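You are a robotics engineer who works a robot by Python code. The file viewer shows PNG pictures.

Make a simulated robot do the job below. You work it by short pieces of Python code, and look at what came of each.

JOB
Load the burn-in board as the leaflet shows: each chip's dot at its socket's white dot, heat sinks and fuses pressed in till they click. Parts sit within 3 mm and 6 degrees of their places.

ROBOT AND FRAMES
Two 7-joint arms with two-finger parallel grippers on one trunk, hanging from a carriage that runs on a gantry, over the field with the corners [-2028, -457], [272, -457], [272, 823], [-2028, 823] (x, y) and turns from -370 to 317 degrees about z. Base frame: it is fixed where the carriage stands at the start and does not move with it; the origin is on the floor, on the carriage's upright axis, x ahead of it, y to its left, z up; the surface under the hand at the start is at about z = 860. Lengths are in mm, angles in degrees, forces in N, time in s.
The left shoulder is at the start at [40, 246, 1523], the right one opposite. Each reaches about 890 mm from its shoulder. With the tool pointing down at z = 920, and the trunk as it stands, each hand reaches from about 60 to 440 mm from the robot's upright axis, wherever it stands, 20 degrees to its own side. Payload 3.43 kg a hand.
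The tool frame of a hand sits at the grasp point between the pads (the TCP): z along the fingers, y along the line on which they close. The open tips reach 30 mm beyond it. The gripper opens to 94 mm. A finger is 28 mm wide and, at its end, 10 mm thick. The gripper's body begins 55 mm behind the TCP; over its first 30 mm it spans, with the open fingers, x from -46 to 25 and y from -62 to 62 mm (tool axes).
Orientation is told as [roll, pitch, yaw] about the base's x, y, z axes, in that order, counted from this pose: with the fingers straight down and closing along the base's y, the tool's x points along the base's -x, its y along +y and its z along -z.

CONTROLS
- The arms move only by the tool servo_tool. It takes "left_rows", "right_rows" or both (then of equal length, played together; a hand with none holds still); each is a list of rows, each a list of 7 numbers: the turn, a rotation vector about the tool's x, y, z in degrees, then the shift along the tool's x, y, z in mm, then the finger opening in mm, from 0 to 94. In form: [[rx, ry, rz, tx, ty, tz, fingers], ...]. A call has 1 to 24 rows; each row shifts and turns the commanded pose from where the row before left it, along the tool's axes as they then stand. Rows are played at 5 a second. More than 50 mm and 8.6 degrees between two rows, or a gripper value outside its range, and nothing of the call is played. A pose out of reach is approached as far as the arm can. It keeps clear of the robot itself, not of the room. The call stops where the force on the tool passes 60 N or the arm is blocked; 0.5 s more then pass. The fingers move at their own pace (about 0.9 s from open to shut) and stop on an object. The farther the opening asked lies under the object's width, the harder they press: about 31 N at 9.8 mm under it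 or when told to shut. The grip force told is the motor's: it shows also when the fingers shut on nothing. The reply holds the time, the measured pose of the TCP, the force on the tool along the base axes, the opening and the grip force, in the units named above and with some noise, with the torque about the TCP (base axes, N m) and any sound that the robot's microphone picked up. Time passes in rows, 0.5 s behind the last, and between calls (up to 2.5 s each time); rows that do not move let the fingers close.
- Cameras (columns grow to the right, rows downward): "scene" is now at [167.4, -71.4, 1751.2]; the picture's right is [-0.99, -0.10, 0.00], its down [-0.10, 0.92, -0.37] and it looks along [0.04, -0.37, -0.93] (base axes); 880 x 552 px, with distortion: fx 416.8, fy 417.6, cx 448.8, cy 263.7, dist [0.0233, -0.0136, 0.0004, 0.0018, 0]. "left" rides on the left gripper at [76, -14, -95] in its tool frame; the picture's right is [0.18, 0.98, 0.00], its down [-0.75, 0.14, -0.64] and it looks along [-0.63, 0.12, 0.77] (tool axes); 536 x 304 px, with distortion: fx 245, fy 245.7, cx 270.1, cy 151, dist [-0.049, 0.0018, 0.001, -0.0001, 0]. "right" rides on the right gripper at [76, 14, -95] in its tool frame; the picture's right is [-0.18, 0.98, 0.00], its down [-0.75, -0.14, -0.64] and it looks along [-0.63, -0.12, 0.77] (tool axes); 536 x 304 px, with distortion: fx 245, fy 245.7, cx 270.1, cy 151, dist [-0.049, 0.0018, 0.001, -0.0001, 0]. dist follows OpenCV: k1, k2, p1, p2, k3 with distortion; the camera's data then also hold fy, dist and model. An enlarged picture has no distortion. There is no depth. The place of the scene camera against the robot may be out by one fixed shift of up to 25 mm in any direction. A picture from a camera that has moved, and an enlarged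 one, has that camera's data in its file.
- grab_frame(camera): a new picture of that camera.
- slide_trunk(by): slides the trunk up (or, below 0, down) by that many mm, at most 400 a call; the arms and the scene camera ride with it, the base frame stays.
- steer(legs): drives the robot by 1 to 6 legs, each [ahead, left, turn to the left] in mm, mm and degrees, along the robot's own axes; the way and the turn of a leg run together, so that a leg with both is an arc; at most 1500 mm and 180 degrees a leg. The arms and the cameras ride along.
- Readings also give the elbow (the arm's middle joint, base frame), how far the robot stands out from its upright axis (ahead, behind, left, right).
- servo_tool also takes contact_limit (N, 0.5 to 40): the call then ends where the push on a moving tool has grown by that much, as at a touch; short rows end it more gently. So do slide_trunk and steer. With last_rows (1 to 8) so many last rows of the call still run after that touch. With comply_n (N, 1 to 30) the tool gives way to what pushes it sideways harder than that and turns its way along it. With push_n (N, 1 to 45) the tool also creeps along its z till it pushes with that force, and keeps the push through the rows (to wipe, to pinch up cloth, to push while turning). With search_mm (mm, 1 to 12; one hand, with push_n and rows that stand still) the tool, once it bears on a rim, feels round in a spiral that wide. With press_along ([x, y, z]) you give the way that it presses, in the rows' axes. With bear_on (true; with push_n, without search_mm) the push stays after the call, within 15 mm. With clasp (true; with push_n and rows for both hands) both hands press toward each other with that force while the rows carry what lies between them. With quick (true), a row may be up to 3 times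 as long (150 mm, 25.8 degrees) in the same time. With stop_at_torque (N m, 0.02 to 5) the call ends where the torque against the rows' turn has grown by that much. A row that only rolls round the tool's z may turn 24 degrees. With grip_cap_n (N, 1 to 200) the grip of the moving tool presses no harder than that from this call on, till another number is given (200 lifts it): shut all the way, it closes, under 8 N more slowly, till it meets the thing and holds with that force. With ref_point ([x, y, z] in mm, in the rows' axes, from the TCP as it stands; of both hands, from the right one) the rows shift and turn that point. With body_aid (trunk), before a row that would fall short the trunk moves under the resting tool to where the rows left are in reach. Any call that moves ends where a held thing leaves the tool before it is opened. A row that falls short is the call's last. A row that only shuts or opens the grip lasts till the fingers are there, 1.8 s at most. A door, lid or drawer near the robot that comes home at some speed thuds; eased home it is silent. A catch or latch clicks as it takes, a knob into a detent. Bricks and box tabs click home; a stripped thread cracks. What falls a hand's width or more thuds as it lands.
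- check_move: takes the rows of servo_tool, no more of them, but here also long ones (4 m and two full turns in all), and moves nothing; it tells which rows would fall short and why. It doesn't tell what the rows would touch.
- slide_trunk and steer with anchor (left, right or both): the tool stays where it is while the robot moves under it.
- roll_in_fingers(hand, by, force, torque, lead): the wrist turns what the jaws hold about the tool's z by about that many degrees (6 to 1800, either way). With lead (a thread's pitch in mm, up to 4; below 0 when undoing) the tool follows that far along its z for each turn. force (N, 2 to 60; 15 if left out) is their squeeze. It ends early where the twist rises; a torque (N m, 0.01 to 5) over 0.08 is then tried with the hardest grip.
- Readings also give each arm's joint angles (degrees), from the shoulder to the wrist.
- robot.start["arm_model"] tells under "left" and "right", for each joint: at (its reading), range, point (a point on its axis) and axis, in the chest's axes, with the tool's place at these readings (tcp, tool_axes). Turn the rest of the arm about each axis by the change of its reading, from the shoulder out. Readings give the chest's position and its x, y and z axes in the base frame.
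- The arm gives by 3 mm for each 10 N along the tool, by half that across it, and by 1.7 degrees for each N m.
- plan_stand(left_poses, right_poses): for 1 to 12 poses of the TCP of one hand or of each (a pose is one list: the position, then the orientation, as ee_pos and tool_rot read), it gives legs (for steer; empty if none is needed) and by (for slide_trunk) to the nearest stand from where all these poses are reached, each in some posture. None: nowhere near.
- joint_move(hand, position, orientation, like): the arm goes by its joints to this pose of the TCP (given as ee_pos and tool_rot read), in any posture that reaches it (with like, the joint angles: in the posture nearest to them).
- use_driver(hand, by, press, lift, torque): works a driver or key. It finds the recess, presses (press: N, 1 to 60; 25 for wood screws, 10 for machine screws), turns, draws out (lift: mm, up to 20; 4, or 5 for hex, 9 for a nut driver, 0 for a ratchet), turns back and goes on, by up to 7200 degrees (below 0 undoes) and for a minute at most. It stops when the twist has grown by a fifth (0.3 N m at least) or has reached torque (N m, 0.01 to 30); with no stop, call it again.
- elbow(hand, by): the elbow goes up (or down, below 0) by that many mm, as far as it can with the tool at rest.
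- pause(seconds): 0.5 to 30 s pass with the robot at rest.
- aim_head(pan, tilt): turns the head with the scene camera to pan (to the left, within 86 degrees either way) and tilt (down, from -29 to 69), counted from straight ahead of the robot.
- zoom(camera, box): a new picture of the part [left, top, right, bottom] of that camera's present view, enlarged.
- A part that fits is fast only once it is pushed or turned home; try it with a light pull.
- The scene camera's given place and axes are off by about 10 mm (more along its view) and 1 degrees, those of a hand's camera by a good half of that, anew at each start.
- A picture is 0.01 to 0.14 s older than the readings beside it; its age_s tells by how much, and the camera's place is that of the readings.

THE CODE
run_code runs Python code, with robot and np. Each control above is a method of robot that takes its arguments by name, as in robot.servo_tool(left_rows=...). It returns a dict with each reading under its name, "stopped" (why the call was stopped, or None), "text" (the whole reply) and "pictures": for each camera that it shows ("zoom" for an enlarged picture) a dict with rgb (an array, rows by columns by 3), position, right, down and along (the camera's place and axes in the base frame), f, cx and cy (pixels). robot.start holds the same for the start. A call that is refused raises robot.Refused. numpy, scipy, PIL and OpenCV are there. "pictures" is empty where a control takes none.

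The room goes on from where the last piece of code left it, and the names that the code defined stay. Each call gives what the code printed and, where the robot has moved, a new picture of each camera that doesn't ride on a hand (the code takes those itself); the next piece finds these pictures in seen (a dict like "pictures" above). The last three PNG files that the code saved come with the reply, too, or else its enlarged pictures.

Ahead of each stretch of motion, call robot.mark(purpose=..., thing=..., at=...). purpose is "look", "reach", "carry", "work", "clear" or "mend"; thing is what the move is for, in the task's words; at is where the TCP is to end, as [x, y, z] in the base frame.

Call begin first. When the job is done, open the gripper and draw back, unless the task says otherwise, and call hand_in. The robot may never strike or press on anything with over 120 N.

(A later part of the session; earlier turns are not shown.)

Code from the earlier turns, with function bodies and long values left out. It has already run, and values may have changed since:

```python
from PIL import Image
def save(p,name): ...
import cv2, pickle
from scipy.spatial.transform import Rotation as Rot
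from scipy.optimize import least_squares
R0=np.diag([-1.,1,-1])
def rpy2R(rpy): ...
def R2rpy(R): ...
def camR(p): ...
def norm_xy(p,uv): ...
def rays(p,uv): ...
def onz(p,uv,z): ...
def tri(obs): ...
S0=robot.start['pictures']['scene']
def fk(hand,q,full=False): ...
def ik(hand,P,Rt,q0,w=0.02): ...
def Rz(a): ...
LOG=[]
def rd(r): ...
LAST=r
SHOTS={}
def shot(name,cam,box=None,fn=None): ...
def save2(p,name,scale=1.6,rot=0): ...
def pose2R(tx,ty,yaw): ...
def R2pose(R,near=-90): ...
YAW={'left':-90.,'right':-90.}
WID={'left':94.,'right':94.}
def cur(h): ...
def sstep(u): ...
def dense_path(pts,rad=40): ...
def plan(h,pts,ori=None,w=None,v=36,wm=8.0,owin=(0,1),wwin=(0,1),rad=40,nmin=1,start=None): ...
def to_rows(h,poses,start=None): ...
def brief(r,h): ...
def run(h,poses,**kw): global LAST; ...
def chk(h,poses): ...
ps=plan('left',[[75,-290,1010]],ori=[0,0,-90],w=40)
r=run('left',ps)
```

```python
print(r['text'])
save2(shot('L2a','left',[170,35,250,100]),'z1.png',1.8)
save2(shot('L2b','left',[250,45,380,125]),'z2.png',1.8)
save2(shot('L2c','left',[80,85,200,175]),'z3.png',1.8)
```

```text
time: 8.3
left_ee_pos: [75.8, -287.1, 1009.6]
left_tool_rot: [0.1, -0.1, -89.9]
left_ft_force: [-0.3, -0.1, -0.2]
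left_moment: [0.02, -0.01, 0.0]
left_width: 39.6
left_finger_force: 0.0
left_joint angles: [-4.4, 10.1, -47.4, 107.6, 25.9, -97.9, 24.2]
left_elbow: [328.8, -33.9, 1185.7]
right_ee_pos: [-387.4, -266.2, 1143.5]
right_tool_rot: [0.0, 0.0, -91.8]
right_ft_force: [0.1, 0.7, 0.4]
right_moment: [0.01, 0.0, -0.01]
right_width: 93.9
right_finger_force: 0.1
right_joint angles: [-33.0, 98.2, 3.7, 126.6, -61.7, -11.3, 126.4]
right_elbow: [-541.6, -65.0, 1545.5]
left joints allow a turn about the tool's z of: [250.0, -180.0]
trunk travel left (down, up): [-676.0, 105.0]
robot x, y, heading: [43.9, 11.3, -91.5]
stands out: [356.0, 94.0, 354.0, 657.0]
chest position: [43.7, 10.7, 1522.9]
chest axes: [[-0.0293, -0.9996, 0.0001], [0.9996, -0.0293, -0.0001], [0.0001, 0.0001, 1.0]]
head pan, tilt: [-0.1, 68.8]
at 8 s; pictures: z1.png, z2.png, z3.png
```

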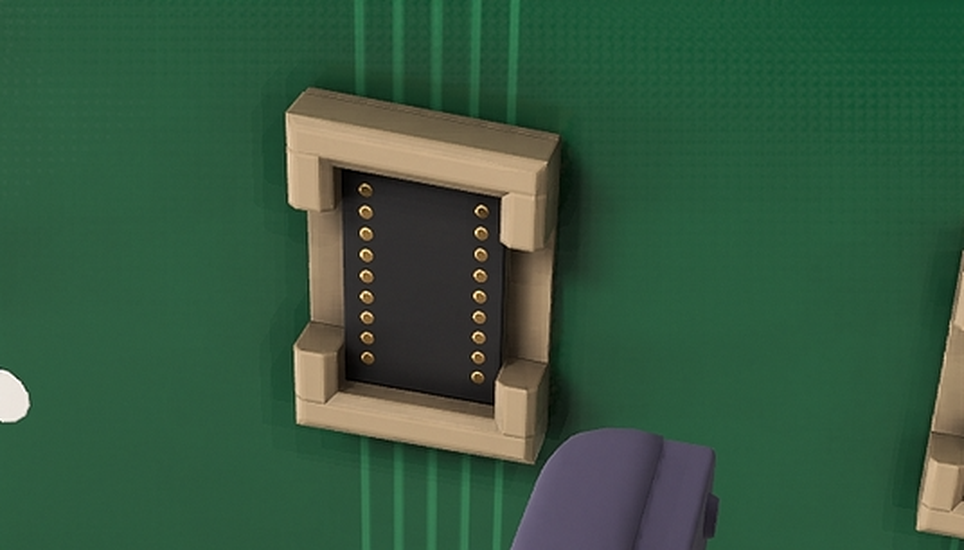

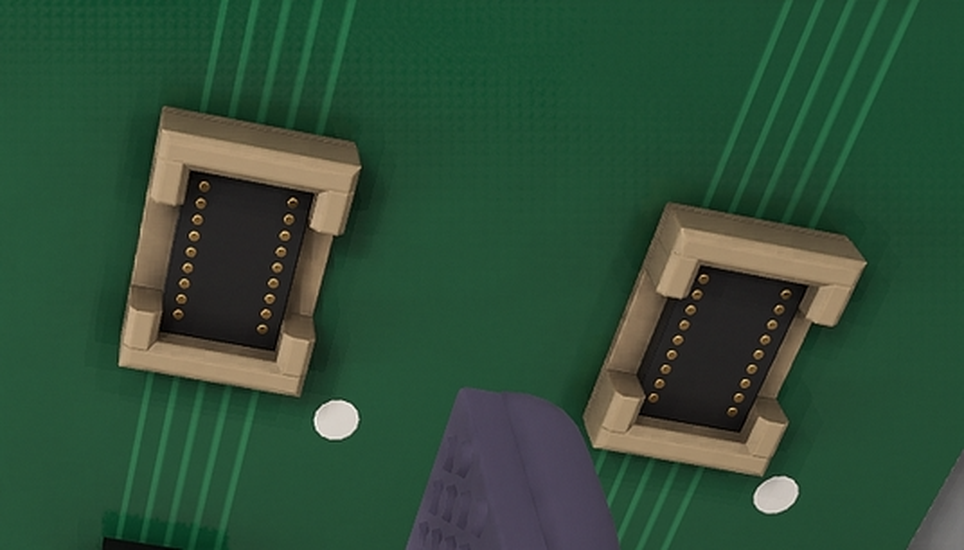

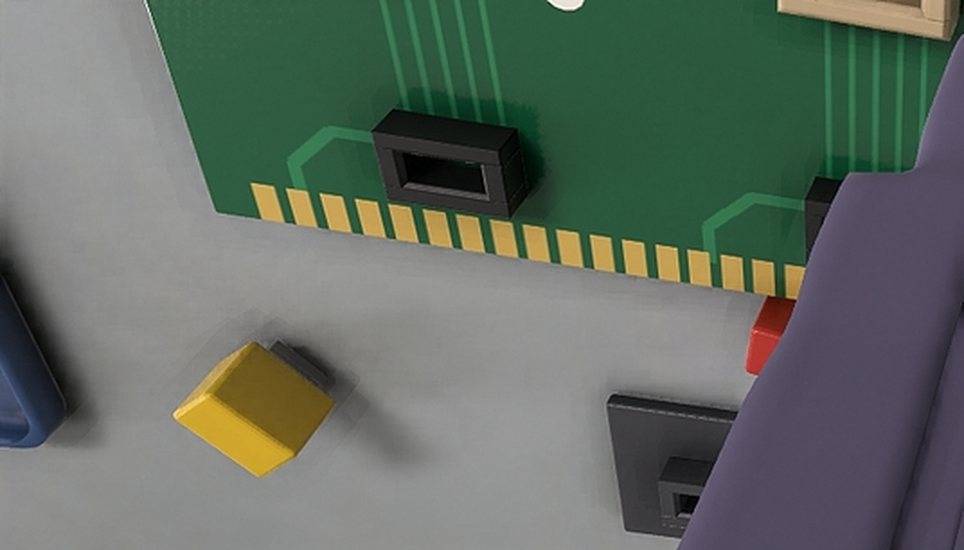

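```python
import time
t0=time.time()
for i in range(4):
    p=robot.grab_frame(camera='left')['pictures']['left']; print(p['position'],np.array(p['along'])*100,np.array(p['right'])*100)
print(time.time()-t0)
t0=time.time()
for i in range(3):
    p=robot.zoom(camera='left',box=[170,35,250,100])['pictures']['zoom']; print(p['position'],np.array(p['along'])*100,np.array(p['right'])*100,p['f'],p['cx'],p['cy'],p['rgb'].shape)
print(time.time()-t0)
for i in range(3):
    p=robot.zoom(camera='scene',box=[170,35,250,100])['pictures']['zoom']; print(p['position'],np.array(p['along'])*100,np.array(p['right'])*100,p['f'],p['cx'],p['cy'],p['rgb'].shape)
save2(shot('S2a','scene',[235,300,355,375]),'z1.png',1.2)
save2(shot('S2b','scene',[235,395,355,490]),'z2.png',1.2)
save2(shot('S2c','scene',[385,285,535,375]),'z3.png',1.2)
```

```text
[  62.2 -211.6 1104.4] [ 11.93 -63.3  -76.5 ] [98.26 18.56 -0.03]
[  62.2 -211.6 1104.4] [ 11.93 -63.3  -76.5 ] [98.26 18.56 -0.03]
[  62.2 -211.6 1104.4] [ 11.93 -63.3  -76.5 ] [98.26 18.56 -0.03]
[  62.2 -211.6 1104.4] [ 11.93 -63.3  -76.5 ] [98.26 18.56 -0.03]
1.1125400066375732
[  62.2 -211.6 1104.4] [ 11.93 -63.3  -76.5 ] [98.26 18.56 -0.03] 1116.3 546.4 538.5 (306, 536, 3)
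[  62.2 -211.6 1104.4] [ 11.93 -63.3  -76.5 ] [98.26 18.56 -0.03] 1116.3 546.4 538.5 (306, 536, 3)
[  62.2 -211.6 1104.4] [ 11.93 -63.3  -76.5 ] [98.26 18.56 -0.03] 1116.3 546.4 538.5 (306, 536, 3)
0.6063611507415771
[  37.5 -220.3 1750.3] [ -1.12 -36.12 -93.24] [-99.95   3.09   0.01] 3547.1 2462.9 1930.7 (548, 880, 3)
[  37.5 -220.3 1750.3] [ -1.12 -36.12 -93.24] [-99.95   3.09   0.01] 3547.1 2462.9 1930.7 (548, 880, 3)
[  37.5 -220.3 1750.3] [ -1.12 -36.12 -93.24] [-99.95   3.09   0.01] 3547.1 2462.9 1930.7 (548, 880, 3)
at 8 s; pictures: z1.png, z2.png, z3.png
```

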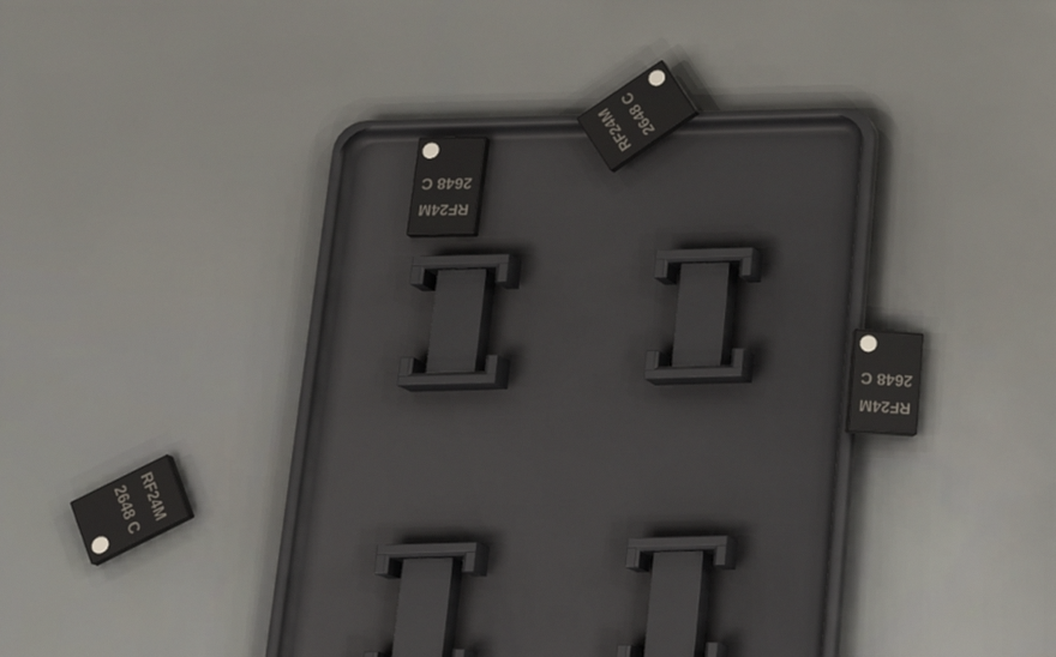

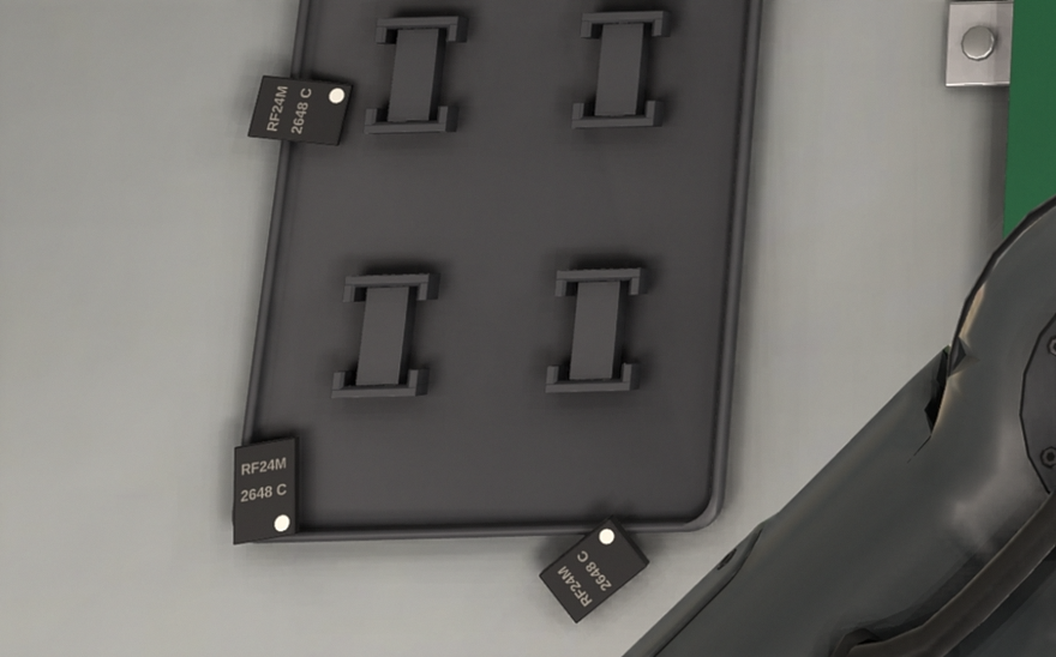

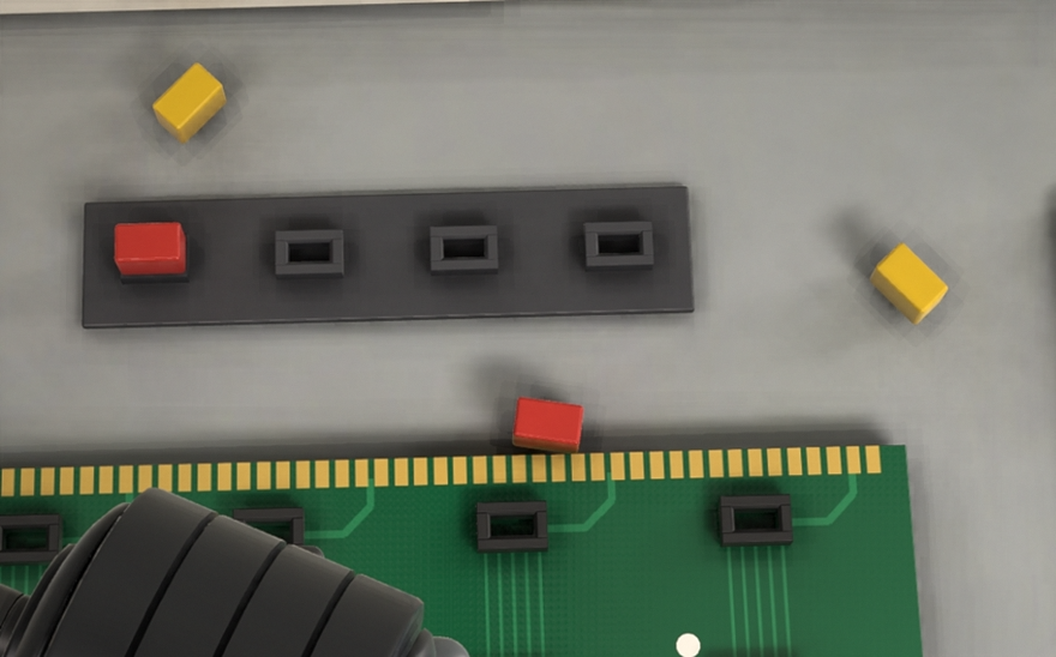

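```python
def proj(p,X):
    X=np.array(X,float).reshape(-1,3); c=(X-p['position'])@camR(p); n=c[:,:2]/c[:,2:]
    d=p.get('dist')
    if d is not None:
        r2=(n**2).sum(1); k=1+d[0]*r2+d[1]*r2**2; x,y=n.T
        n=np.c_[x*k+2*d[2]*x*y+d[3]*(r2+2*x*x), y*k+d[2]*(r2+2*y*y)+2*d[3]*x*y]
    return n*[p['f'],p.get('fy',p['f'])]+[p['cx'],p['cy']]
def blobs(p,dmin=2.2,dmax=9,z=867):
    im=p['rgb'].astype(float); g=im.min(2); out=[]
    for th in (110,140,170):
        n,lab,st,ce=cv2.connectedComponentsWithStats((g>th).astype(np.uint8))
        for i in range(1,n):
            x,y,w,h,a=st[i]
            if a<6 or x<3 or y<3 or x+w>g.shape[1]-3 or y+h>g.shape[0]-3: continue
            X=onz(p,ce[i],z)[0]; dep=(X-p['position'])@camR(p)[:,2]; d=2*np.sqrt(a/np.pi)*dep/p['f']
            if not(dmin<d<dmax) or max(w,h)>2.2*min(w,h): continue
            m=(lab==i).astype(np.uint8); ys,xs=np.nonzero(m); ev=np.linalg.eigvalsh(np.cov(xs,ys)+np.eye(2)/12)
            if a/(4*np.pi*np.sqrt(ev.prod()))<0.96: continue
            md=cv2.dilate(m,np.ones((5,5),np.uint8))>0; ring=(cv2.dilate(m,np.ones((7,7),np.uint8))>0)&~md
            bg=np.median(g[ring]); fg=np.percentile(g[m>0],60)
            if fg-bg<70 or bg>75: continue
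            wt=np.clip((g-bg)/(fg-bg)*1.6-0.3,0,1)*md; ys,xs=np.nonzero(md); ww=wt[ys,xs]
            c=np.array([xs@ww,ys@ww])/ww.sum()
            if any(np.linalg.norm(c-o[0])<3 for o in out): continue
            out.append((c,d,X))
    return out
SHOTS['S0']=dict(S0,cam='scene')
for n,b in dict(a=[100,55,180,110],b=[270,85,330,125],c=[335,95,395,135],d=[380,150,450,220],e=[480,150,536,195]).items(): shot('L2_'+n,'left',b)
for n,b in dict(a=[440,360,530,410],b=[440,415,530,460]).items(): shot('S2_'+n,'scene',b)
for k,p in SHOTS.items():
    b=blobs(p)
    if b: print(k,[(np.round(c,1).tolist(),round(d,1),np.round(X[:2]).tolist()) for c,d,X in b])
```

```text
S1b [([90.0, 311.2], np.float64(7.8), [-35.0, -316.0]), ([151.4, 469.1], np.float64(8.1), [-77.0, -189.0]), ([62.8, 471.5], np.float64(7.9), [-5.0, -190.0]), ([6.1, 313.5], np.float64(7.0), [37.0, -316.0])]
L1b [([231.0, 15.5], np.float64(7.0), [-116.0, -704.0]), ([431.6, 54.9], np.float64(7.4), [-25.0, -714.0]), ([229.3, 32.5], np.float64(6.1), [-117.0, -714.0])]
S1c [([354.9, 105.6], np.float64(4.4), [-9.0, -793.0]), ([294.8, 158.0], np.float64(3.2), [17.0, -768.0])]
S1d [([44.8, 442.9], np.float64(7.6), [-77.0, -189.0])]
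L1f1 [([395.9, 284.0], np.float64(6.5), [-117.0, -714.0])]
S1_a [([574.2, 95.4], np.float64(4.0), [333.0, -467.0]), ([397.7, 152.2], np.float64(3.9), [387.0, -450.0]), ([739.4, 303.0], np.float64(4.1), [276.0, -399.0]), ([139.7, 460.5], np.float64(4.1), [455.0, -357.0])]
S1_b [([330.0, 175.6], np.float64(4.2), [399.0, -264.0])]
S1_c [([712.9, 224.1], np.float64(7.4), [66.0, -190.0]), ([420.6, 231.8], np.float64(7.4), [138.0, -190.0]), ([750.6, 270.3], np.float64(2.4), [57.0, -179.0]), ([209.8, 449.7], np.float64(4.3), [188.0, -144.0])]
S1_d [([379.1, 339.0], np.float64(7.2), [-35.0, -315.0]), ([83.4, 346.8], np.float64(7.2), [37.0, -316.0])]
S1_e [([602.7, 376.2], np.float64(7.4), [-77.0, -189.0]), ([277.0, 384.7], np.float64(7.4), [-5.0, -190.0])]
L1_a [([381.2, 146.8], np.float64(4.9), [290.0, -417.0])]
R1_a [([405.0, 144.0], np.float64(7.7), [-33.0, -342.0])]
L2b [([186.6, 233.2], np.float64(6.9), [113.0, -339.0]), ([431.0, 274.9], np.float64(6.8), [190.0, -339.0])]
S2a [([546.9, 64.5], np.float64(3.9), [333.0, -467.0]), ([358.5, 125.2], np.float64(3.9), [387.0, -450.0]), ([723.2, 286.1], np.float64(4.0), [276.0, -399.0]), ([83.0, 454.2], np.float64(4.0), [454.0, -357.0])]
S2b [([280.1, 79.3], np.float64(4.3), [398.0, -264.0]), ([234.5, 435.9], np.float64(4.3), [399.0, -154.0]), ([505.1, 447.0], np.float64(4.3), [310.0, -148.0])]
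L2_a [([337.8, 153.7], np.float64(7.1), [-39.0, -339.0])]
L2_b [([223.2, 158.5], np.float64(6.9), [113.0, -339.0])]
L2_c [([220.5, 169.9], np.float64(6.8), [190.0, -339.0])]
L2_d [([196.2, 119.5], np.float64(4.0), [289.0, -422.0]), ([408.6, 254.2], np.float64(3.2), [404.0, -474.0]), ([246.3, 271.2], np.float64(3.3), [351.0, -495.0])]
L2_e [([407.0, 137.7], np.float64(3.4), [471.0, -374.0])]
S2_a [([418.5, 178.9], np.float64(7.2), [-35.0, -315.0])]
S2_b [([669.4, 314.6], np.float64(7.4), [-77.0, -189.0]), ([307.7, 324.2], np.float64(7.4), [-5.0, -190.0]), ([127.0, 387.4], np.float64(2.3), [31.0, -179.0])]
at 8 s; pictures: 072_zoom.png, 073_zoom.png, 074_zoom.png
```

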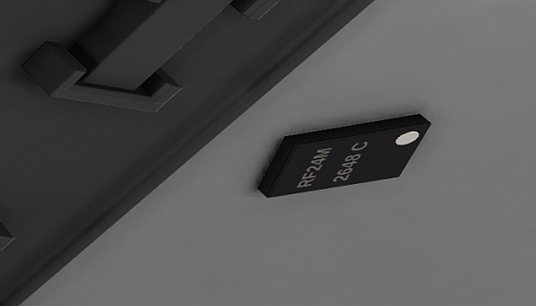

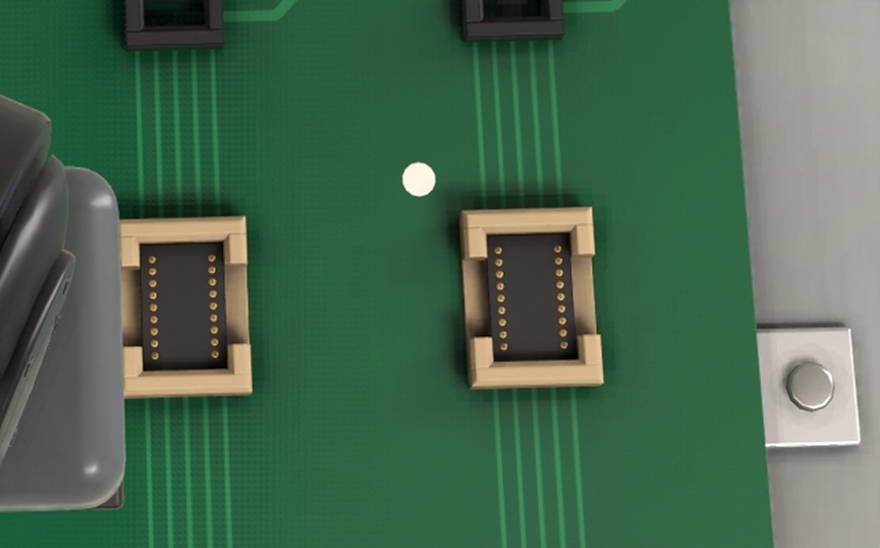

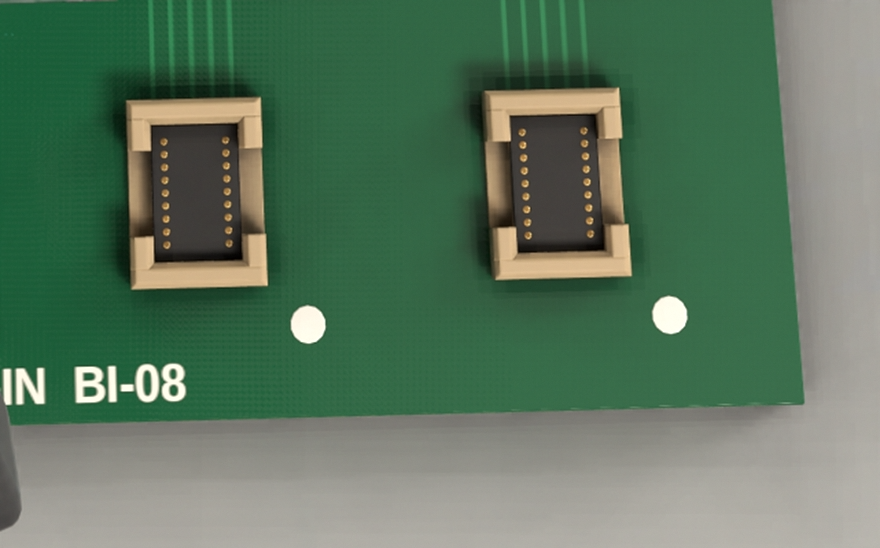

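```python
CAL={'scene':np.zeros(6),'left':np.zeros(6),'right':np.zeros(6)}   # rotvec(deg), shift(mm) in the camera frame
def corr(p,c=None):
    c=CAL[p['cam']] if c is None else c
    R=camR(p); Rn=R@Rot.from_rotvec(np.radians(c[:3])).as_matrix(); q=dict(p)
    q['position']=np.array(p['position'])+R@c[3:]; q['right'],q['down'],q['along']=Rn.T; return q
OBS=[]  # (view, cam, landmark, normalized xy, given position, given R)
def addobs(view,p,lm,uv):
    OBS[:]=[o for o in OBS if not(o[0]==view and o[2]==lm)]
    OBS.append((view,p['cam'],lm,norm_xy(p,uv)[0],np.array(p['position']),camR(p)))
guess={'S':dict(D2=(37,-316),D3=(-35,-315),D4=(138,-190),D5=(66,-190),D6=(-5,-190),D7=(-77,-189),Ca=(455,-357),Cb=(387,-450),Cc=(333,-467),Cd=(276,-399),Ce=(398,-264),Cf=(399,-154),Cg=(310,-148),Ch=(188,-144)),
 'L':dict(D0=(190,-339),D1=(113,-339),D3=(-39,-339),Ca=(471,-374),Cb=(404,-474),Cc=(351,-495),Cd=(289,-420)),'R':dict(D3=(-33,-342))}
for k in ['S1_a','S1_b','S1_c','S1_d','S1_e','S2a','S2b','L1_a','R1_a','L2_a','L2_b','L2_c','L2_d','L2_e']:
    p=SHOTS[k]
    for c,d,X in blobs(p):
        for lm,g in guess[k[0]].items():
            if np.linalg.norm(X[:2]-g)<5: addobs('S' if k[0]=='S' else k[:2],p,lm,c)
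LM={k:np.array([g[0]+3,g[1]-22,872. if k[0]=='D' else 865.]) for k,g in guess['S'].items()}
LM['D0']=np.array([186,-338,872.]); LM['D1']=np.array([112,-338,872.])
VIEWC={}
def BA(verbose=True,extra=None,zpri=20):
    lms=sorted({o[2] for o in OBS}); views=sorted({o[0] for o in OBS if o[1]!='scene'}); cams=['scene','left','right']
    li=np.array([lms.index(o[2]) for o in OBS]); ci=np.array([cams.index(o[1]) for o in OBS]); vi=np.array([views.index(o[0]) if o[1]!='scene' else -1 for o in OBS])
    N=np.array([o[3] for o in OBS]); Pg=np.array([o[4] for o in OBS]); Rg=np.array([o[5] for o in OBS])
    sig=np.where(ci==0,0.00015,0.0005)[:,None]
    x0=np.r_[np.concatenate([CAL[c] for c in cams]),np.concatenate([LM[l] for l in lms]),np.concatenate([VIEWC.get(v,np.zeros(6)) for v in views])]
    z0=np.array([872. if l[0]=='D' else 865. for l in lms]); isD=[i for i,l in enumerate(lms) if l[0]=='D']
    def un(x): return x[:18].reshape(3,6),x[18:18+3*len(lms)].reshape(-1,3),x[18+3*len(lms):].reshape(-1,6)
    def res(x):
        C,X,V=un(x); V0=np.vstack([V,np.zeros(6)]); c=C[ci]+V0[vi]
        Y=np.einsum('nij,ni->nj',Rg,X[li]-Pg)-c[:,3:]
        Y=Rot.from_rotvec(np.radians(c[:,:3])).inv().apply(Y)
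        return (Y[:,:2]/Y[:,2:]-N)
    def f(x):
        C,X,V=un(x)
        r=[(res(x)/sig).ravel(),C[0]/[1,1,1,20,20,20],(C[1:]/[.7,.7,.7,5,5,5]).ravel(),(V/[.04,.04,.04,.2,.2,.2]).ravel(),(X[:,2]-z0)/zpri,(X[isD,2]-X[isD,2].mean())/0.1]
        if extra: r.append(extra(dict(zip(cams,C)),dict(zip(lms,X))))
        return np.concatenate(r)
    s=least_squares(f,x0,loss='soft_l1',f_scale=2.5); C,X,V=un(s.x)
    for c,v in zip(cams,C): CAL[c]=v.copy()
    for l,v in zip(lms,X): LM[l]=v.copy()
    for l,v in zip(views,V): VIEWC[l]=v.copy()
    if verbose:
        sd=np.sqrt(np.diag(np.linalg.pinv(s.jac.T@s.jac))); sC,sX,sV=un(sd)
        for c,v,e in zip(cams,C,sC): print(c,v,'+-',e)
        for l,v,e in zip(lms,X,sX):
            if l[0]!='P': print(l,v,'+-',e,[o[0] for o in OBS if o[2]==l])
        rr=np.linalg.norm(res(s.x)/sig,axis=1); print('rms',np.sqrt((rr**2).mean()),'worst',[(OBS[i][0],OBS[i][2],round(rr[i],1)) for i in np.argsort(-rr)[:5]])
        print('view corr max',np.abs(V).max(0))
BA()
p=corr(SHOTS['S1_c']); save2(SHOTS['S1_c'],'z1.png',1)
```

```text
scene [  0.31  -0.19  -0.42   1.41 -18.61 -11.18] +- [ 0.75  0.73  0.57 12.19 11.97  8.99]
left [-0.11 -0.33 -0.16 -0.89 -1.58  3.05] +- [0.54 0.56 0.29 4.49 4.   4.19]
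right [ 0.21  0.21 -0.11  0.52 -1.19 -1.23] +- [0.62 0.56 0.6  4.63 4.38 4.63]
Ca [ 463.56 -374.64  864.62] +- [6.58 7.1  5.4 ] ['S', 'L2']
Cb [ 394.06 -470.02  868.05] +- [5.95 7.18 5.2 ] ['S', 'L2']
Cc [ 338.04 -486.63  871.47] +- [5.8  6.87 4.86] ['S', 'L2']
Cd [ 280.07 -418.43  869.6 ] +- [5.63 6.14 4.28] ['S', 'L1', 'L2']
Ce [ 405.05 -280.63  865.  ] +- [10.49  6.12 20.  ] ['S']
Cf [ 404.97 -167.7   865.  ] +- [10.6   5.79 20.  ] ['S']
Cg [ 314.08 -162.27  865.  ] +- [ 8.64  5.39 20.  ] ['S']
Ch [ 189.22 -159.23  865.  ] +- [ 6.31  5.01 20.  ] ['S']
D0 [ 181.55 -335.15  874.44] +- [5.9  5.49 4.12] ['L2']
D1 [ 108.72 -335.1   874.44] +- [5.28 5.24 4.12] ['L2']
D2 [  35.99 -334.84  874.44] +- [5.06 4.93 4.12] ['S']
D3 [ -36.74 -335.05  874.44] +- [5.05 4.88 4.12] ['S', 'R1', 'L2']
D4 [ 137.49 -207.48  874.44] +- [5.17 4.63 4.12] ['S']
D5 [  64.97 -207.56  874.44] +- [4.89 4.52 4.12] ['S']
D6 [  -7.6  -207.72  874.44] +- [4.76 4.5  4.12] ['S']
D7 [ -80.38 -207.81  874.44] +- [4.81 4.58 4.12] ['S']
rms 0.10351667428934758 worst [('L2', 'Cc', np.float64(0.3)), ('S', 'Cc', np.float64(0.2)), ('L2', 'Cd', np.float64(0.2)), ('S', 'Cd', np.float64(0.2)), ('L2', 'Ca', np.float64(0.1))]
view corr max [0. 0. 0. 0. 0. 0.]
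at 8 s; pictures: z1.png
```

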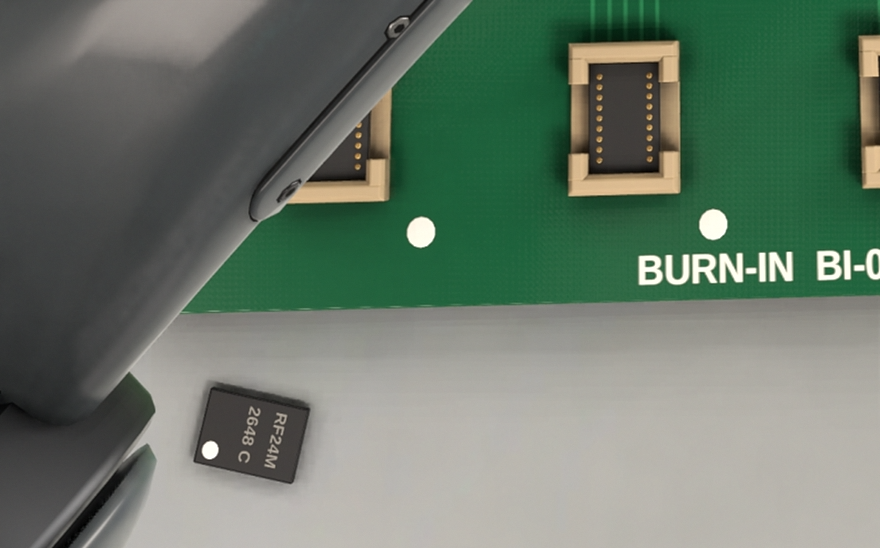

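```python
c=onz(corr(SHOTS['S1_c']),[[211,387],[310,404],[292,484],[194,463]],864); print(c, c.mean(0))
u=(c[0]+c[3]-c[1]-c[2])/2; psi=np.degrees(np.arctan2(u[1],u[0])); print(psi,np.linalg.norm(u),np.linalg.norm(c[0]-c[3]))
tgt=[c.mean(0)[0]-8,c.mean(0)[1],950]
ps=plan('left',[[150,-190,985],tgt],ori=[0,0,psi-180],w=32)
print(len(ps)); chk('left',ps)
robot.mark(purpose='reach',thing='chip',at=[float(x) for x in tgt])
r=run('left',ps); print(tgt)
shot('L3','left',fn='l.png')
```

```text
[[ 189.71 -173.09  864.  ]
 [ 165.12 -168.73  864.  ]
 [ 168.92 -151.13  864.  ]
 [ 193.12 -156.31  864.  ]] [ 179.22 -162.32  864.  ]
-11.056694684762697 24.86022622888126 17.131066952417285
14
every row is in reach
t=11.5 left pos=[171.1, -163.5, 950.8] rot=[0.1, -0.2, 169.0] F=[0.0, 0.0, -0.8] M=[-0.01, 0.01, 0.02] w=33.2 g=0.0 q=[-28, 24, -33, 117, -14, -80, -45] stop=None {"left joints allow a turn about the tool's z of": [260.0, -210.0]}
[np.float64(171.2178284882739), np.float64(-162.31647598606617), 950]
at 11 s; pictures: scene, l.png
```

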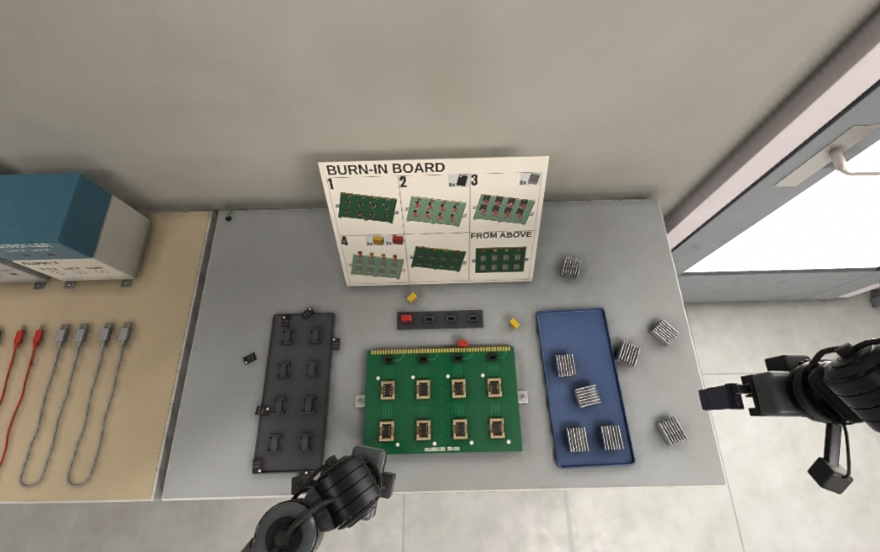

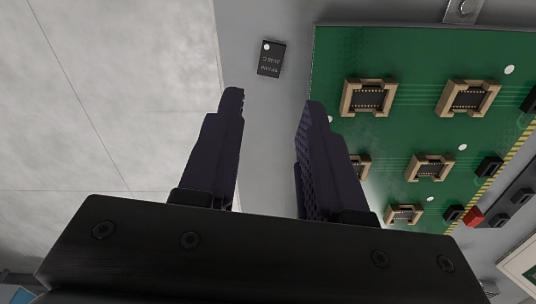

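```python
def zoom_at(name,cam,X,half,full=None):
    full=full or corr(shot('_f',cam)); uv=proj(full,X)[0]; H,W=full['rgb'].shape[:2]
    if (np.array(X)-full['position'])@full['along']<20 or not(2<uv[0]<W-2 and 2<uv[1]<H-2): return None
    hx=half*W/H; cx=np.clip(uv[0],hx,W-hx); cy=np.clip(uv[1],half,H-half)
    return shot(name,cam,[cx-hx,cy-half,cx+hx,cy+half])
def observe(view,cam,lms,tol=4):
    full=corr(shot(view,cam)); got=[]
    for lm in lms:
        p=zoom_at(view+'_'+lm,cam,LM[lm],28 if cam!='scene' else 45,full)
        if p is None: continue
        q=corr(p); best=None
        for c,d,X in blobs(q,z=LM[lm][2]):
            e=np.linalg.norm(X-LM[lm])
            if e<tol and (d>5.5)==(lm[0]=='D') and d>3 and(best is None or e<best[0]): best=(e,c)
        if best: addobs('S' if cam=='scene' else view,p,lm,best[1]); got.append((lm,round(best[0],2)))
    print(view,got)
DOTS=['D%d'%i for i in range(8)]
observe('S3','scene',DOTS)
observe('L3','left',DOTS+['Ch'],tol=9)
BA()
for i in range(8):
    X=LM['D%d'%i]+([-21,27,0] if i<4 else [21,-27,0])
    zoom_at('S3s%d'%i,'scene',X,40); zoom_at('L3s%d'%i,'left',X,34)
save2(SHOTS['L3_Ch'],'z1.png',1.8); save2(SHOTS['L3s4'],'z2.png',1.8); save2(SHOTS['L3s0'],'z3.png',1.8)
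```

```text
S3 [('D0', np.float64(0.93)), ('D1', np.float64(0.56)), ('D2', np.float64(0.07)), ('D3', np.float64(0.12)), ('D4', np.float64(0.16)), ('D5', np.float64(0.14)), ('D6', np.float64(0.06)), ('D7', np.float64(0.07))]
L3 [('D0', np.float64(0.95)), ('D1', np.float64(1.15)), ('D2', np.float64(1.72)), ('Ch', np.float64(2.9))]
scene [  0.39  -0.69  -0.01   9.6  -16.31  -7.47] +- [0.59 0.56 0.29 7.76 8.99 7.14]
left [-0.06 -0.54 -0.14  0.92 -1.22  3.92] +- [0.12 0.34 0.21 0.84 2.38 3.  ]
right [ 0.24  0.35 -0.08  1.1  -1.17 -1.86] +- [0.59 0.51 0.57 4.58 4.14 4.5 ]
Ca [ 466.18 -376.98  862.04] +- [1.5  2.29 3.75] ['S', 'L2']
Cb [ 395.6  -472.17  866.  ] +- [1.2  2.38 3.71] ['S', 'L2']
Cc [ 339.01 -488.31  869.89] +- [1.11 2.18 3.68] ['S', 'L2']
Cd [ 280.91 -419.62  868.41] +- [0.74 1.48 3.64] ['S', 'L1', 'L2']
Ce [ 406.37 -282.26  865.  ] +- [ 8.64  1.88 20.  ] ['S']
Cf [ 406.61 -169.36  865.  ] +- [ 8.71  1.92 20.  ] ['S']
Cg [ 315.46 -163.7   865.  ] +- [ 6.61  1.74 20.  ] ['S']
Ch [ 190.95 -160.18  862.86] +- [0.71 0.58 3.72] ['S', 'L3']
D0 [ 181.43 -334.83  875.82] +- [0.45 0.53 3.61] ['L2', 'S', 'L3']
D1 [ 109.28 -334.61  875.85] +- [0.77 0.39 3.6 ] ['L2', 'S', 'L3']
D2 [  37.09 -334.52  875.83] +- [1.2  0.59 3.6 ] ['S', 'L3']
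D3 [ -35.12 -334.35  875.83] +- [1.67 0.92 3.6 ] ['R1', 'L2', 'S']
D4 [ 138.6  -208.35  875.83] +- [0.41 0.55 3.61] ['S']
D5 [  66.41 -208.16  875.83] +- [0.55 0.94 3.61] ['S']
D6 [  -5.83 -208.05  875.83] +- [0.94 1.36 3.61] ['S']
D7 [ -77.98 -207.9   875.83] +- [1.44 1.8  3.61] ['S']
rms 0.19212338329645964 worst [('S', 'D2', np.float64(0.4)), ('L3', 'D2', np.float64(0.4)), ('L2', 'D0', np.float64(0.4)), ('L2', 'Cc', np.float64(0.3)), ('S', 'D3', np.float64(0.3))]
view corr max [0.01 0.01 0.01 0.02 0.04 0.05]
at 11 s; pictures: z1.png, z2.png, z3.png
```

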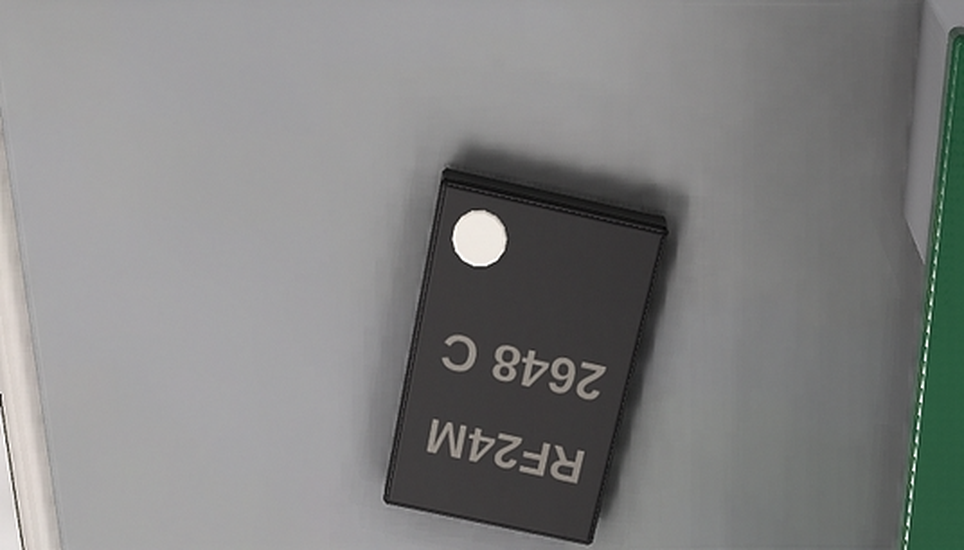

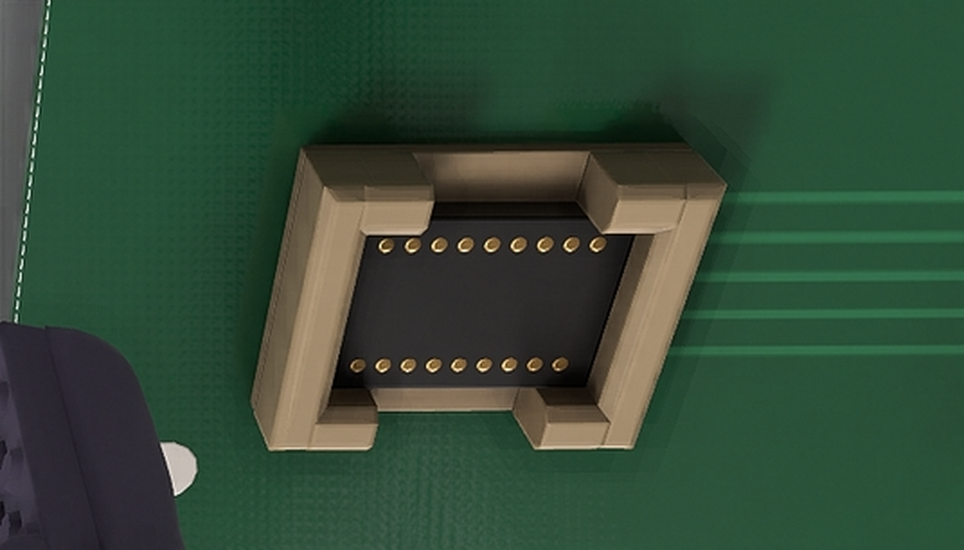

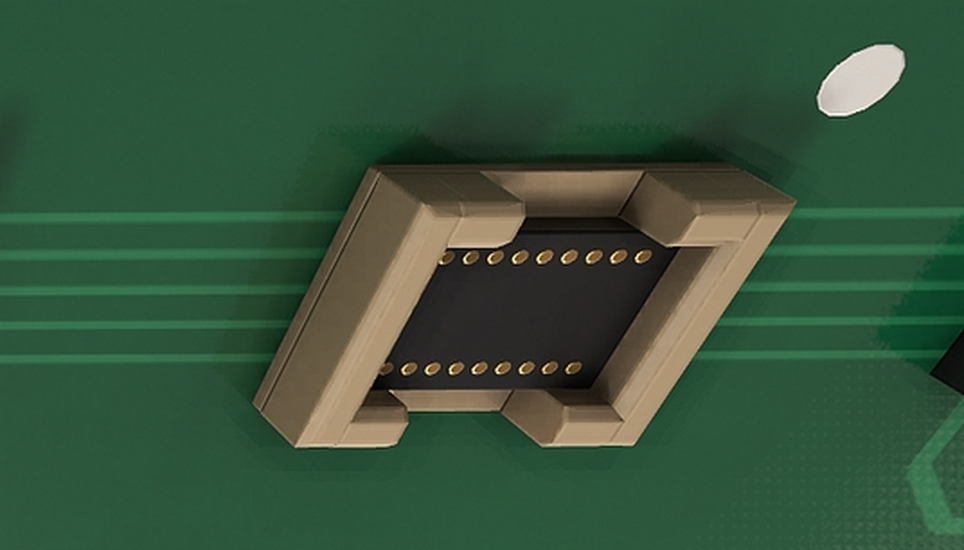

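```python
def enh(p,name,scale=2,gamma=0.55,grid=True,pts=None,crop=None):
    im=(255*(p['rgb']/255.)**gamma).astype(np.uint8)
    im=cv2.resize(im,None,fx=scale,fy=scale,interpolation=cv2.INTER_CUBIC)
    if pts is not None:
        for seg in pts:
            uv=(proj(p,seg)+0.5)*scale-0.5
            if len(uv)==1: cv2.circle(im,tuple(np.int32(np.round(uv[0]))),3,(255,0,0),1,cv2.LINE_AA)
            else: cv2.polylines(im,[np.int32(np.round(uv*16))],False,(255,0,0),1,cv2.LINE_AA,4)
    if name: Image.fromarray(im).save(name)
    return im
enh(shot('L3f','left',[212,80,332,150]),'z1.png',2)
enh(SHOTS['L1f1'],'z2.png',2); enh(SHOTS['L1f2'],'z3.png',2)
```

```text
at 11 s; pictures: z1.png, z2.png, z3.png
```

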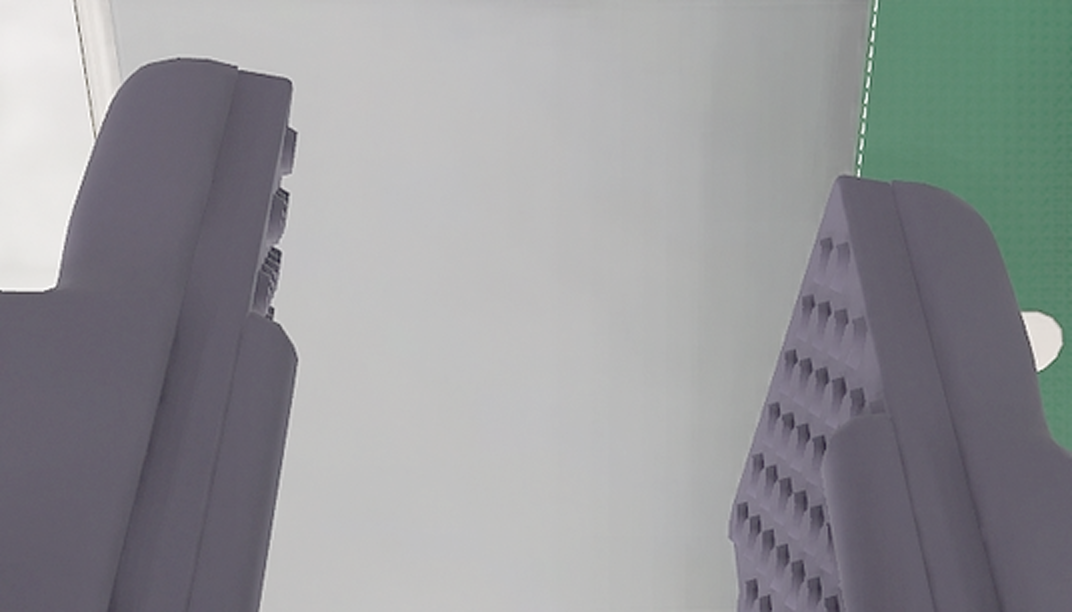

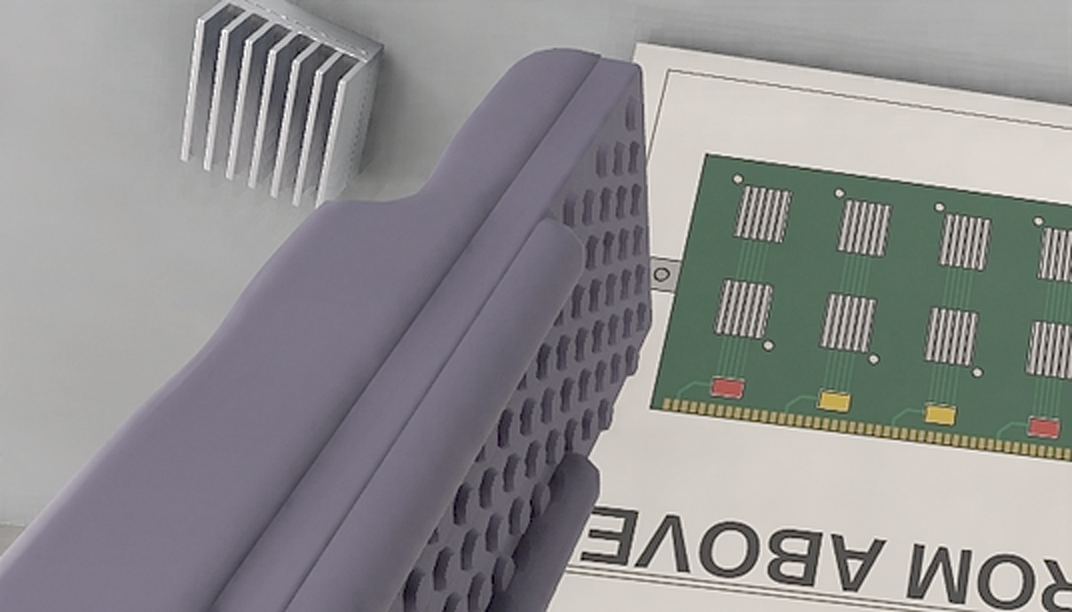

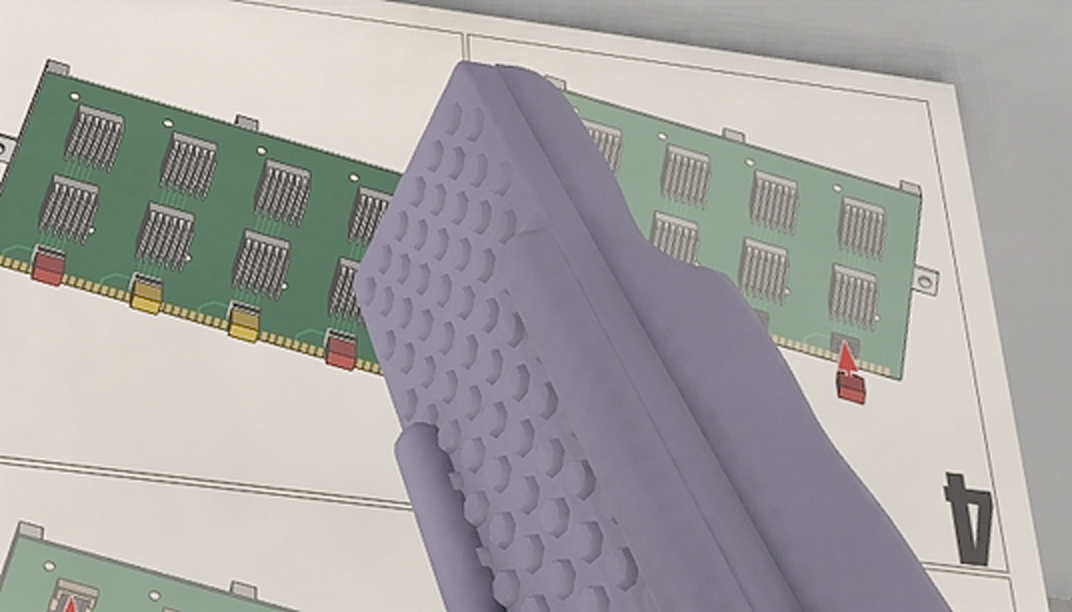

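```python
def mount_est(names):
    out=[]
    for n in names:
        p=SHOTS[n]; R=rpy2R(p['rpy']); t=R.T@(p['position']-p['P']); M=R.T@camR(p); out.append((t,M)); print(n,t,Rot.from_matrix(M).as_rotvec(degrees=True))
    return np.mean([o[0] for o in out],0),Rot.from_matrix([o[1] for o in out]).mean().as_matrix()
MOUNT={'left':mount_est(['L1','L2','L3'])}
SHOTS['R0']=dict(robot.start['pictures']['right'],P=np.array(robot.start['right_ee_pos']),rpy=np.array(robot.start['right_tool_rot']),cam='right')
SHOTS['L0']=dict(robot.start['pictures']['left'],P=np.array(robot.start['left_ee_pos']),rpy=np.array(robot.start['left_tool_rot']),cam='left')
MOUNT['left']=mount_est(['L0','L1','L2','L3']); MOUNT['right']=mount_est(['R0','R1'])
def intool(p,c=None):
    t,M=MOUNT[p['cam']]; q=dict(p); q['position']=t; q['right'],q['down'],q['along']=M.T; return corr(q,c)
def px(u,v,s): return [(u+0.5)/s-0.5,(v+0.5)/s-0.5]
FO=[('L3f',px(238,68,2),-1,33.2,0),('L3f',px(891,181,2),1,33.2,0),('L1f1',px(601,55,2),-1,94.1,0),('L1f2',px(496,65,2),1,94.1,0),
    ('L3f',px(292,80,2),-1,33.2,1),('L3f',px(838,175,2),1,33.2,1),('L1f1',px(640,65,2),-1,94.1,1),('L1f2',px(459,61,2),1,94.1,1)]
def ff(x):
    return np.concatenate([proj(intool(SHOTS[n]),[x[0],x[1]+s*(w/2+x[3+k]),x[2]])[0]-uv for n,uv,s,w,k in FO])
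s=least_squares(ff,[14,0,30,3,0]); print(s.x,s.fun)
for n,uv,sg,w,k in FO: print(onz(intool(SHOTS[n]),uv,s.x[2]))
```

```text
L1 [ 76.43 -13.77 -94.1 ] [-33.33 -27.61  75.97]
L2 [ 75.36 -13.3  -94.96] [-33.21 -27.7   75.91]
L3 [ 74.6  -14.2  -95.49] [-33.25 -27.59  75.97]
L0 [ 75.43 -14.5  -96.63] [-33.16 -27.47  75.85]
L1 [ 76.43 -13.77 -94.1 ] [-33.33 -27.61  75.97]
L2 [ 75.36 -13.3  -94.96] [-33.21 -27.7   75.91]
L3 [ 74.6  -14.2  -95.49] [-33.25 -27.59  75.97]
R0 [ 76.7  12.9 -94.9] [-28.92 -34.93  96.02]
R1 [ 77.16  13.58 -94.9 ] [-29.1  -34.79  96.  ]
[14.28  0.23 28.88  3.94  0.55] [-0.64  0.73 -0.38  0.5  -0.12  1.37 -0.26 -0.01  0.17 -0.48  0.01 -1.    0.51 -0.16  1.11 -0.96]
[[ 14.39 -20.24  28.88]]
[[14.35 20.8  28.88]]
[[ 14.53 -50.72  28.88]]
[[14.28 51.27 28.88]]
[[ 14.21 -16.93  28.88]]
[[14.14 17.42 28.88]]
[[ 14.23 -47.46  28.88]]
[[14.05 47.72 28.88]]
at 11 s; pictures: none, as the robot has not moved
```

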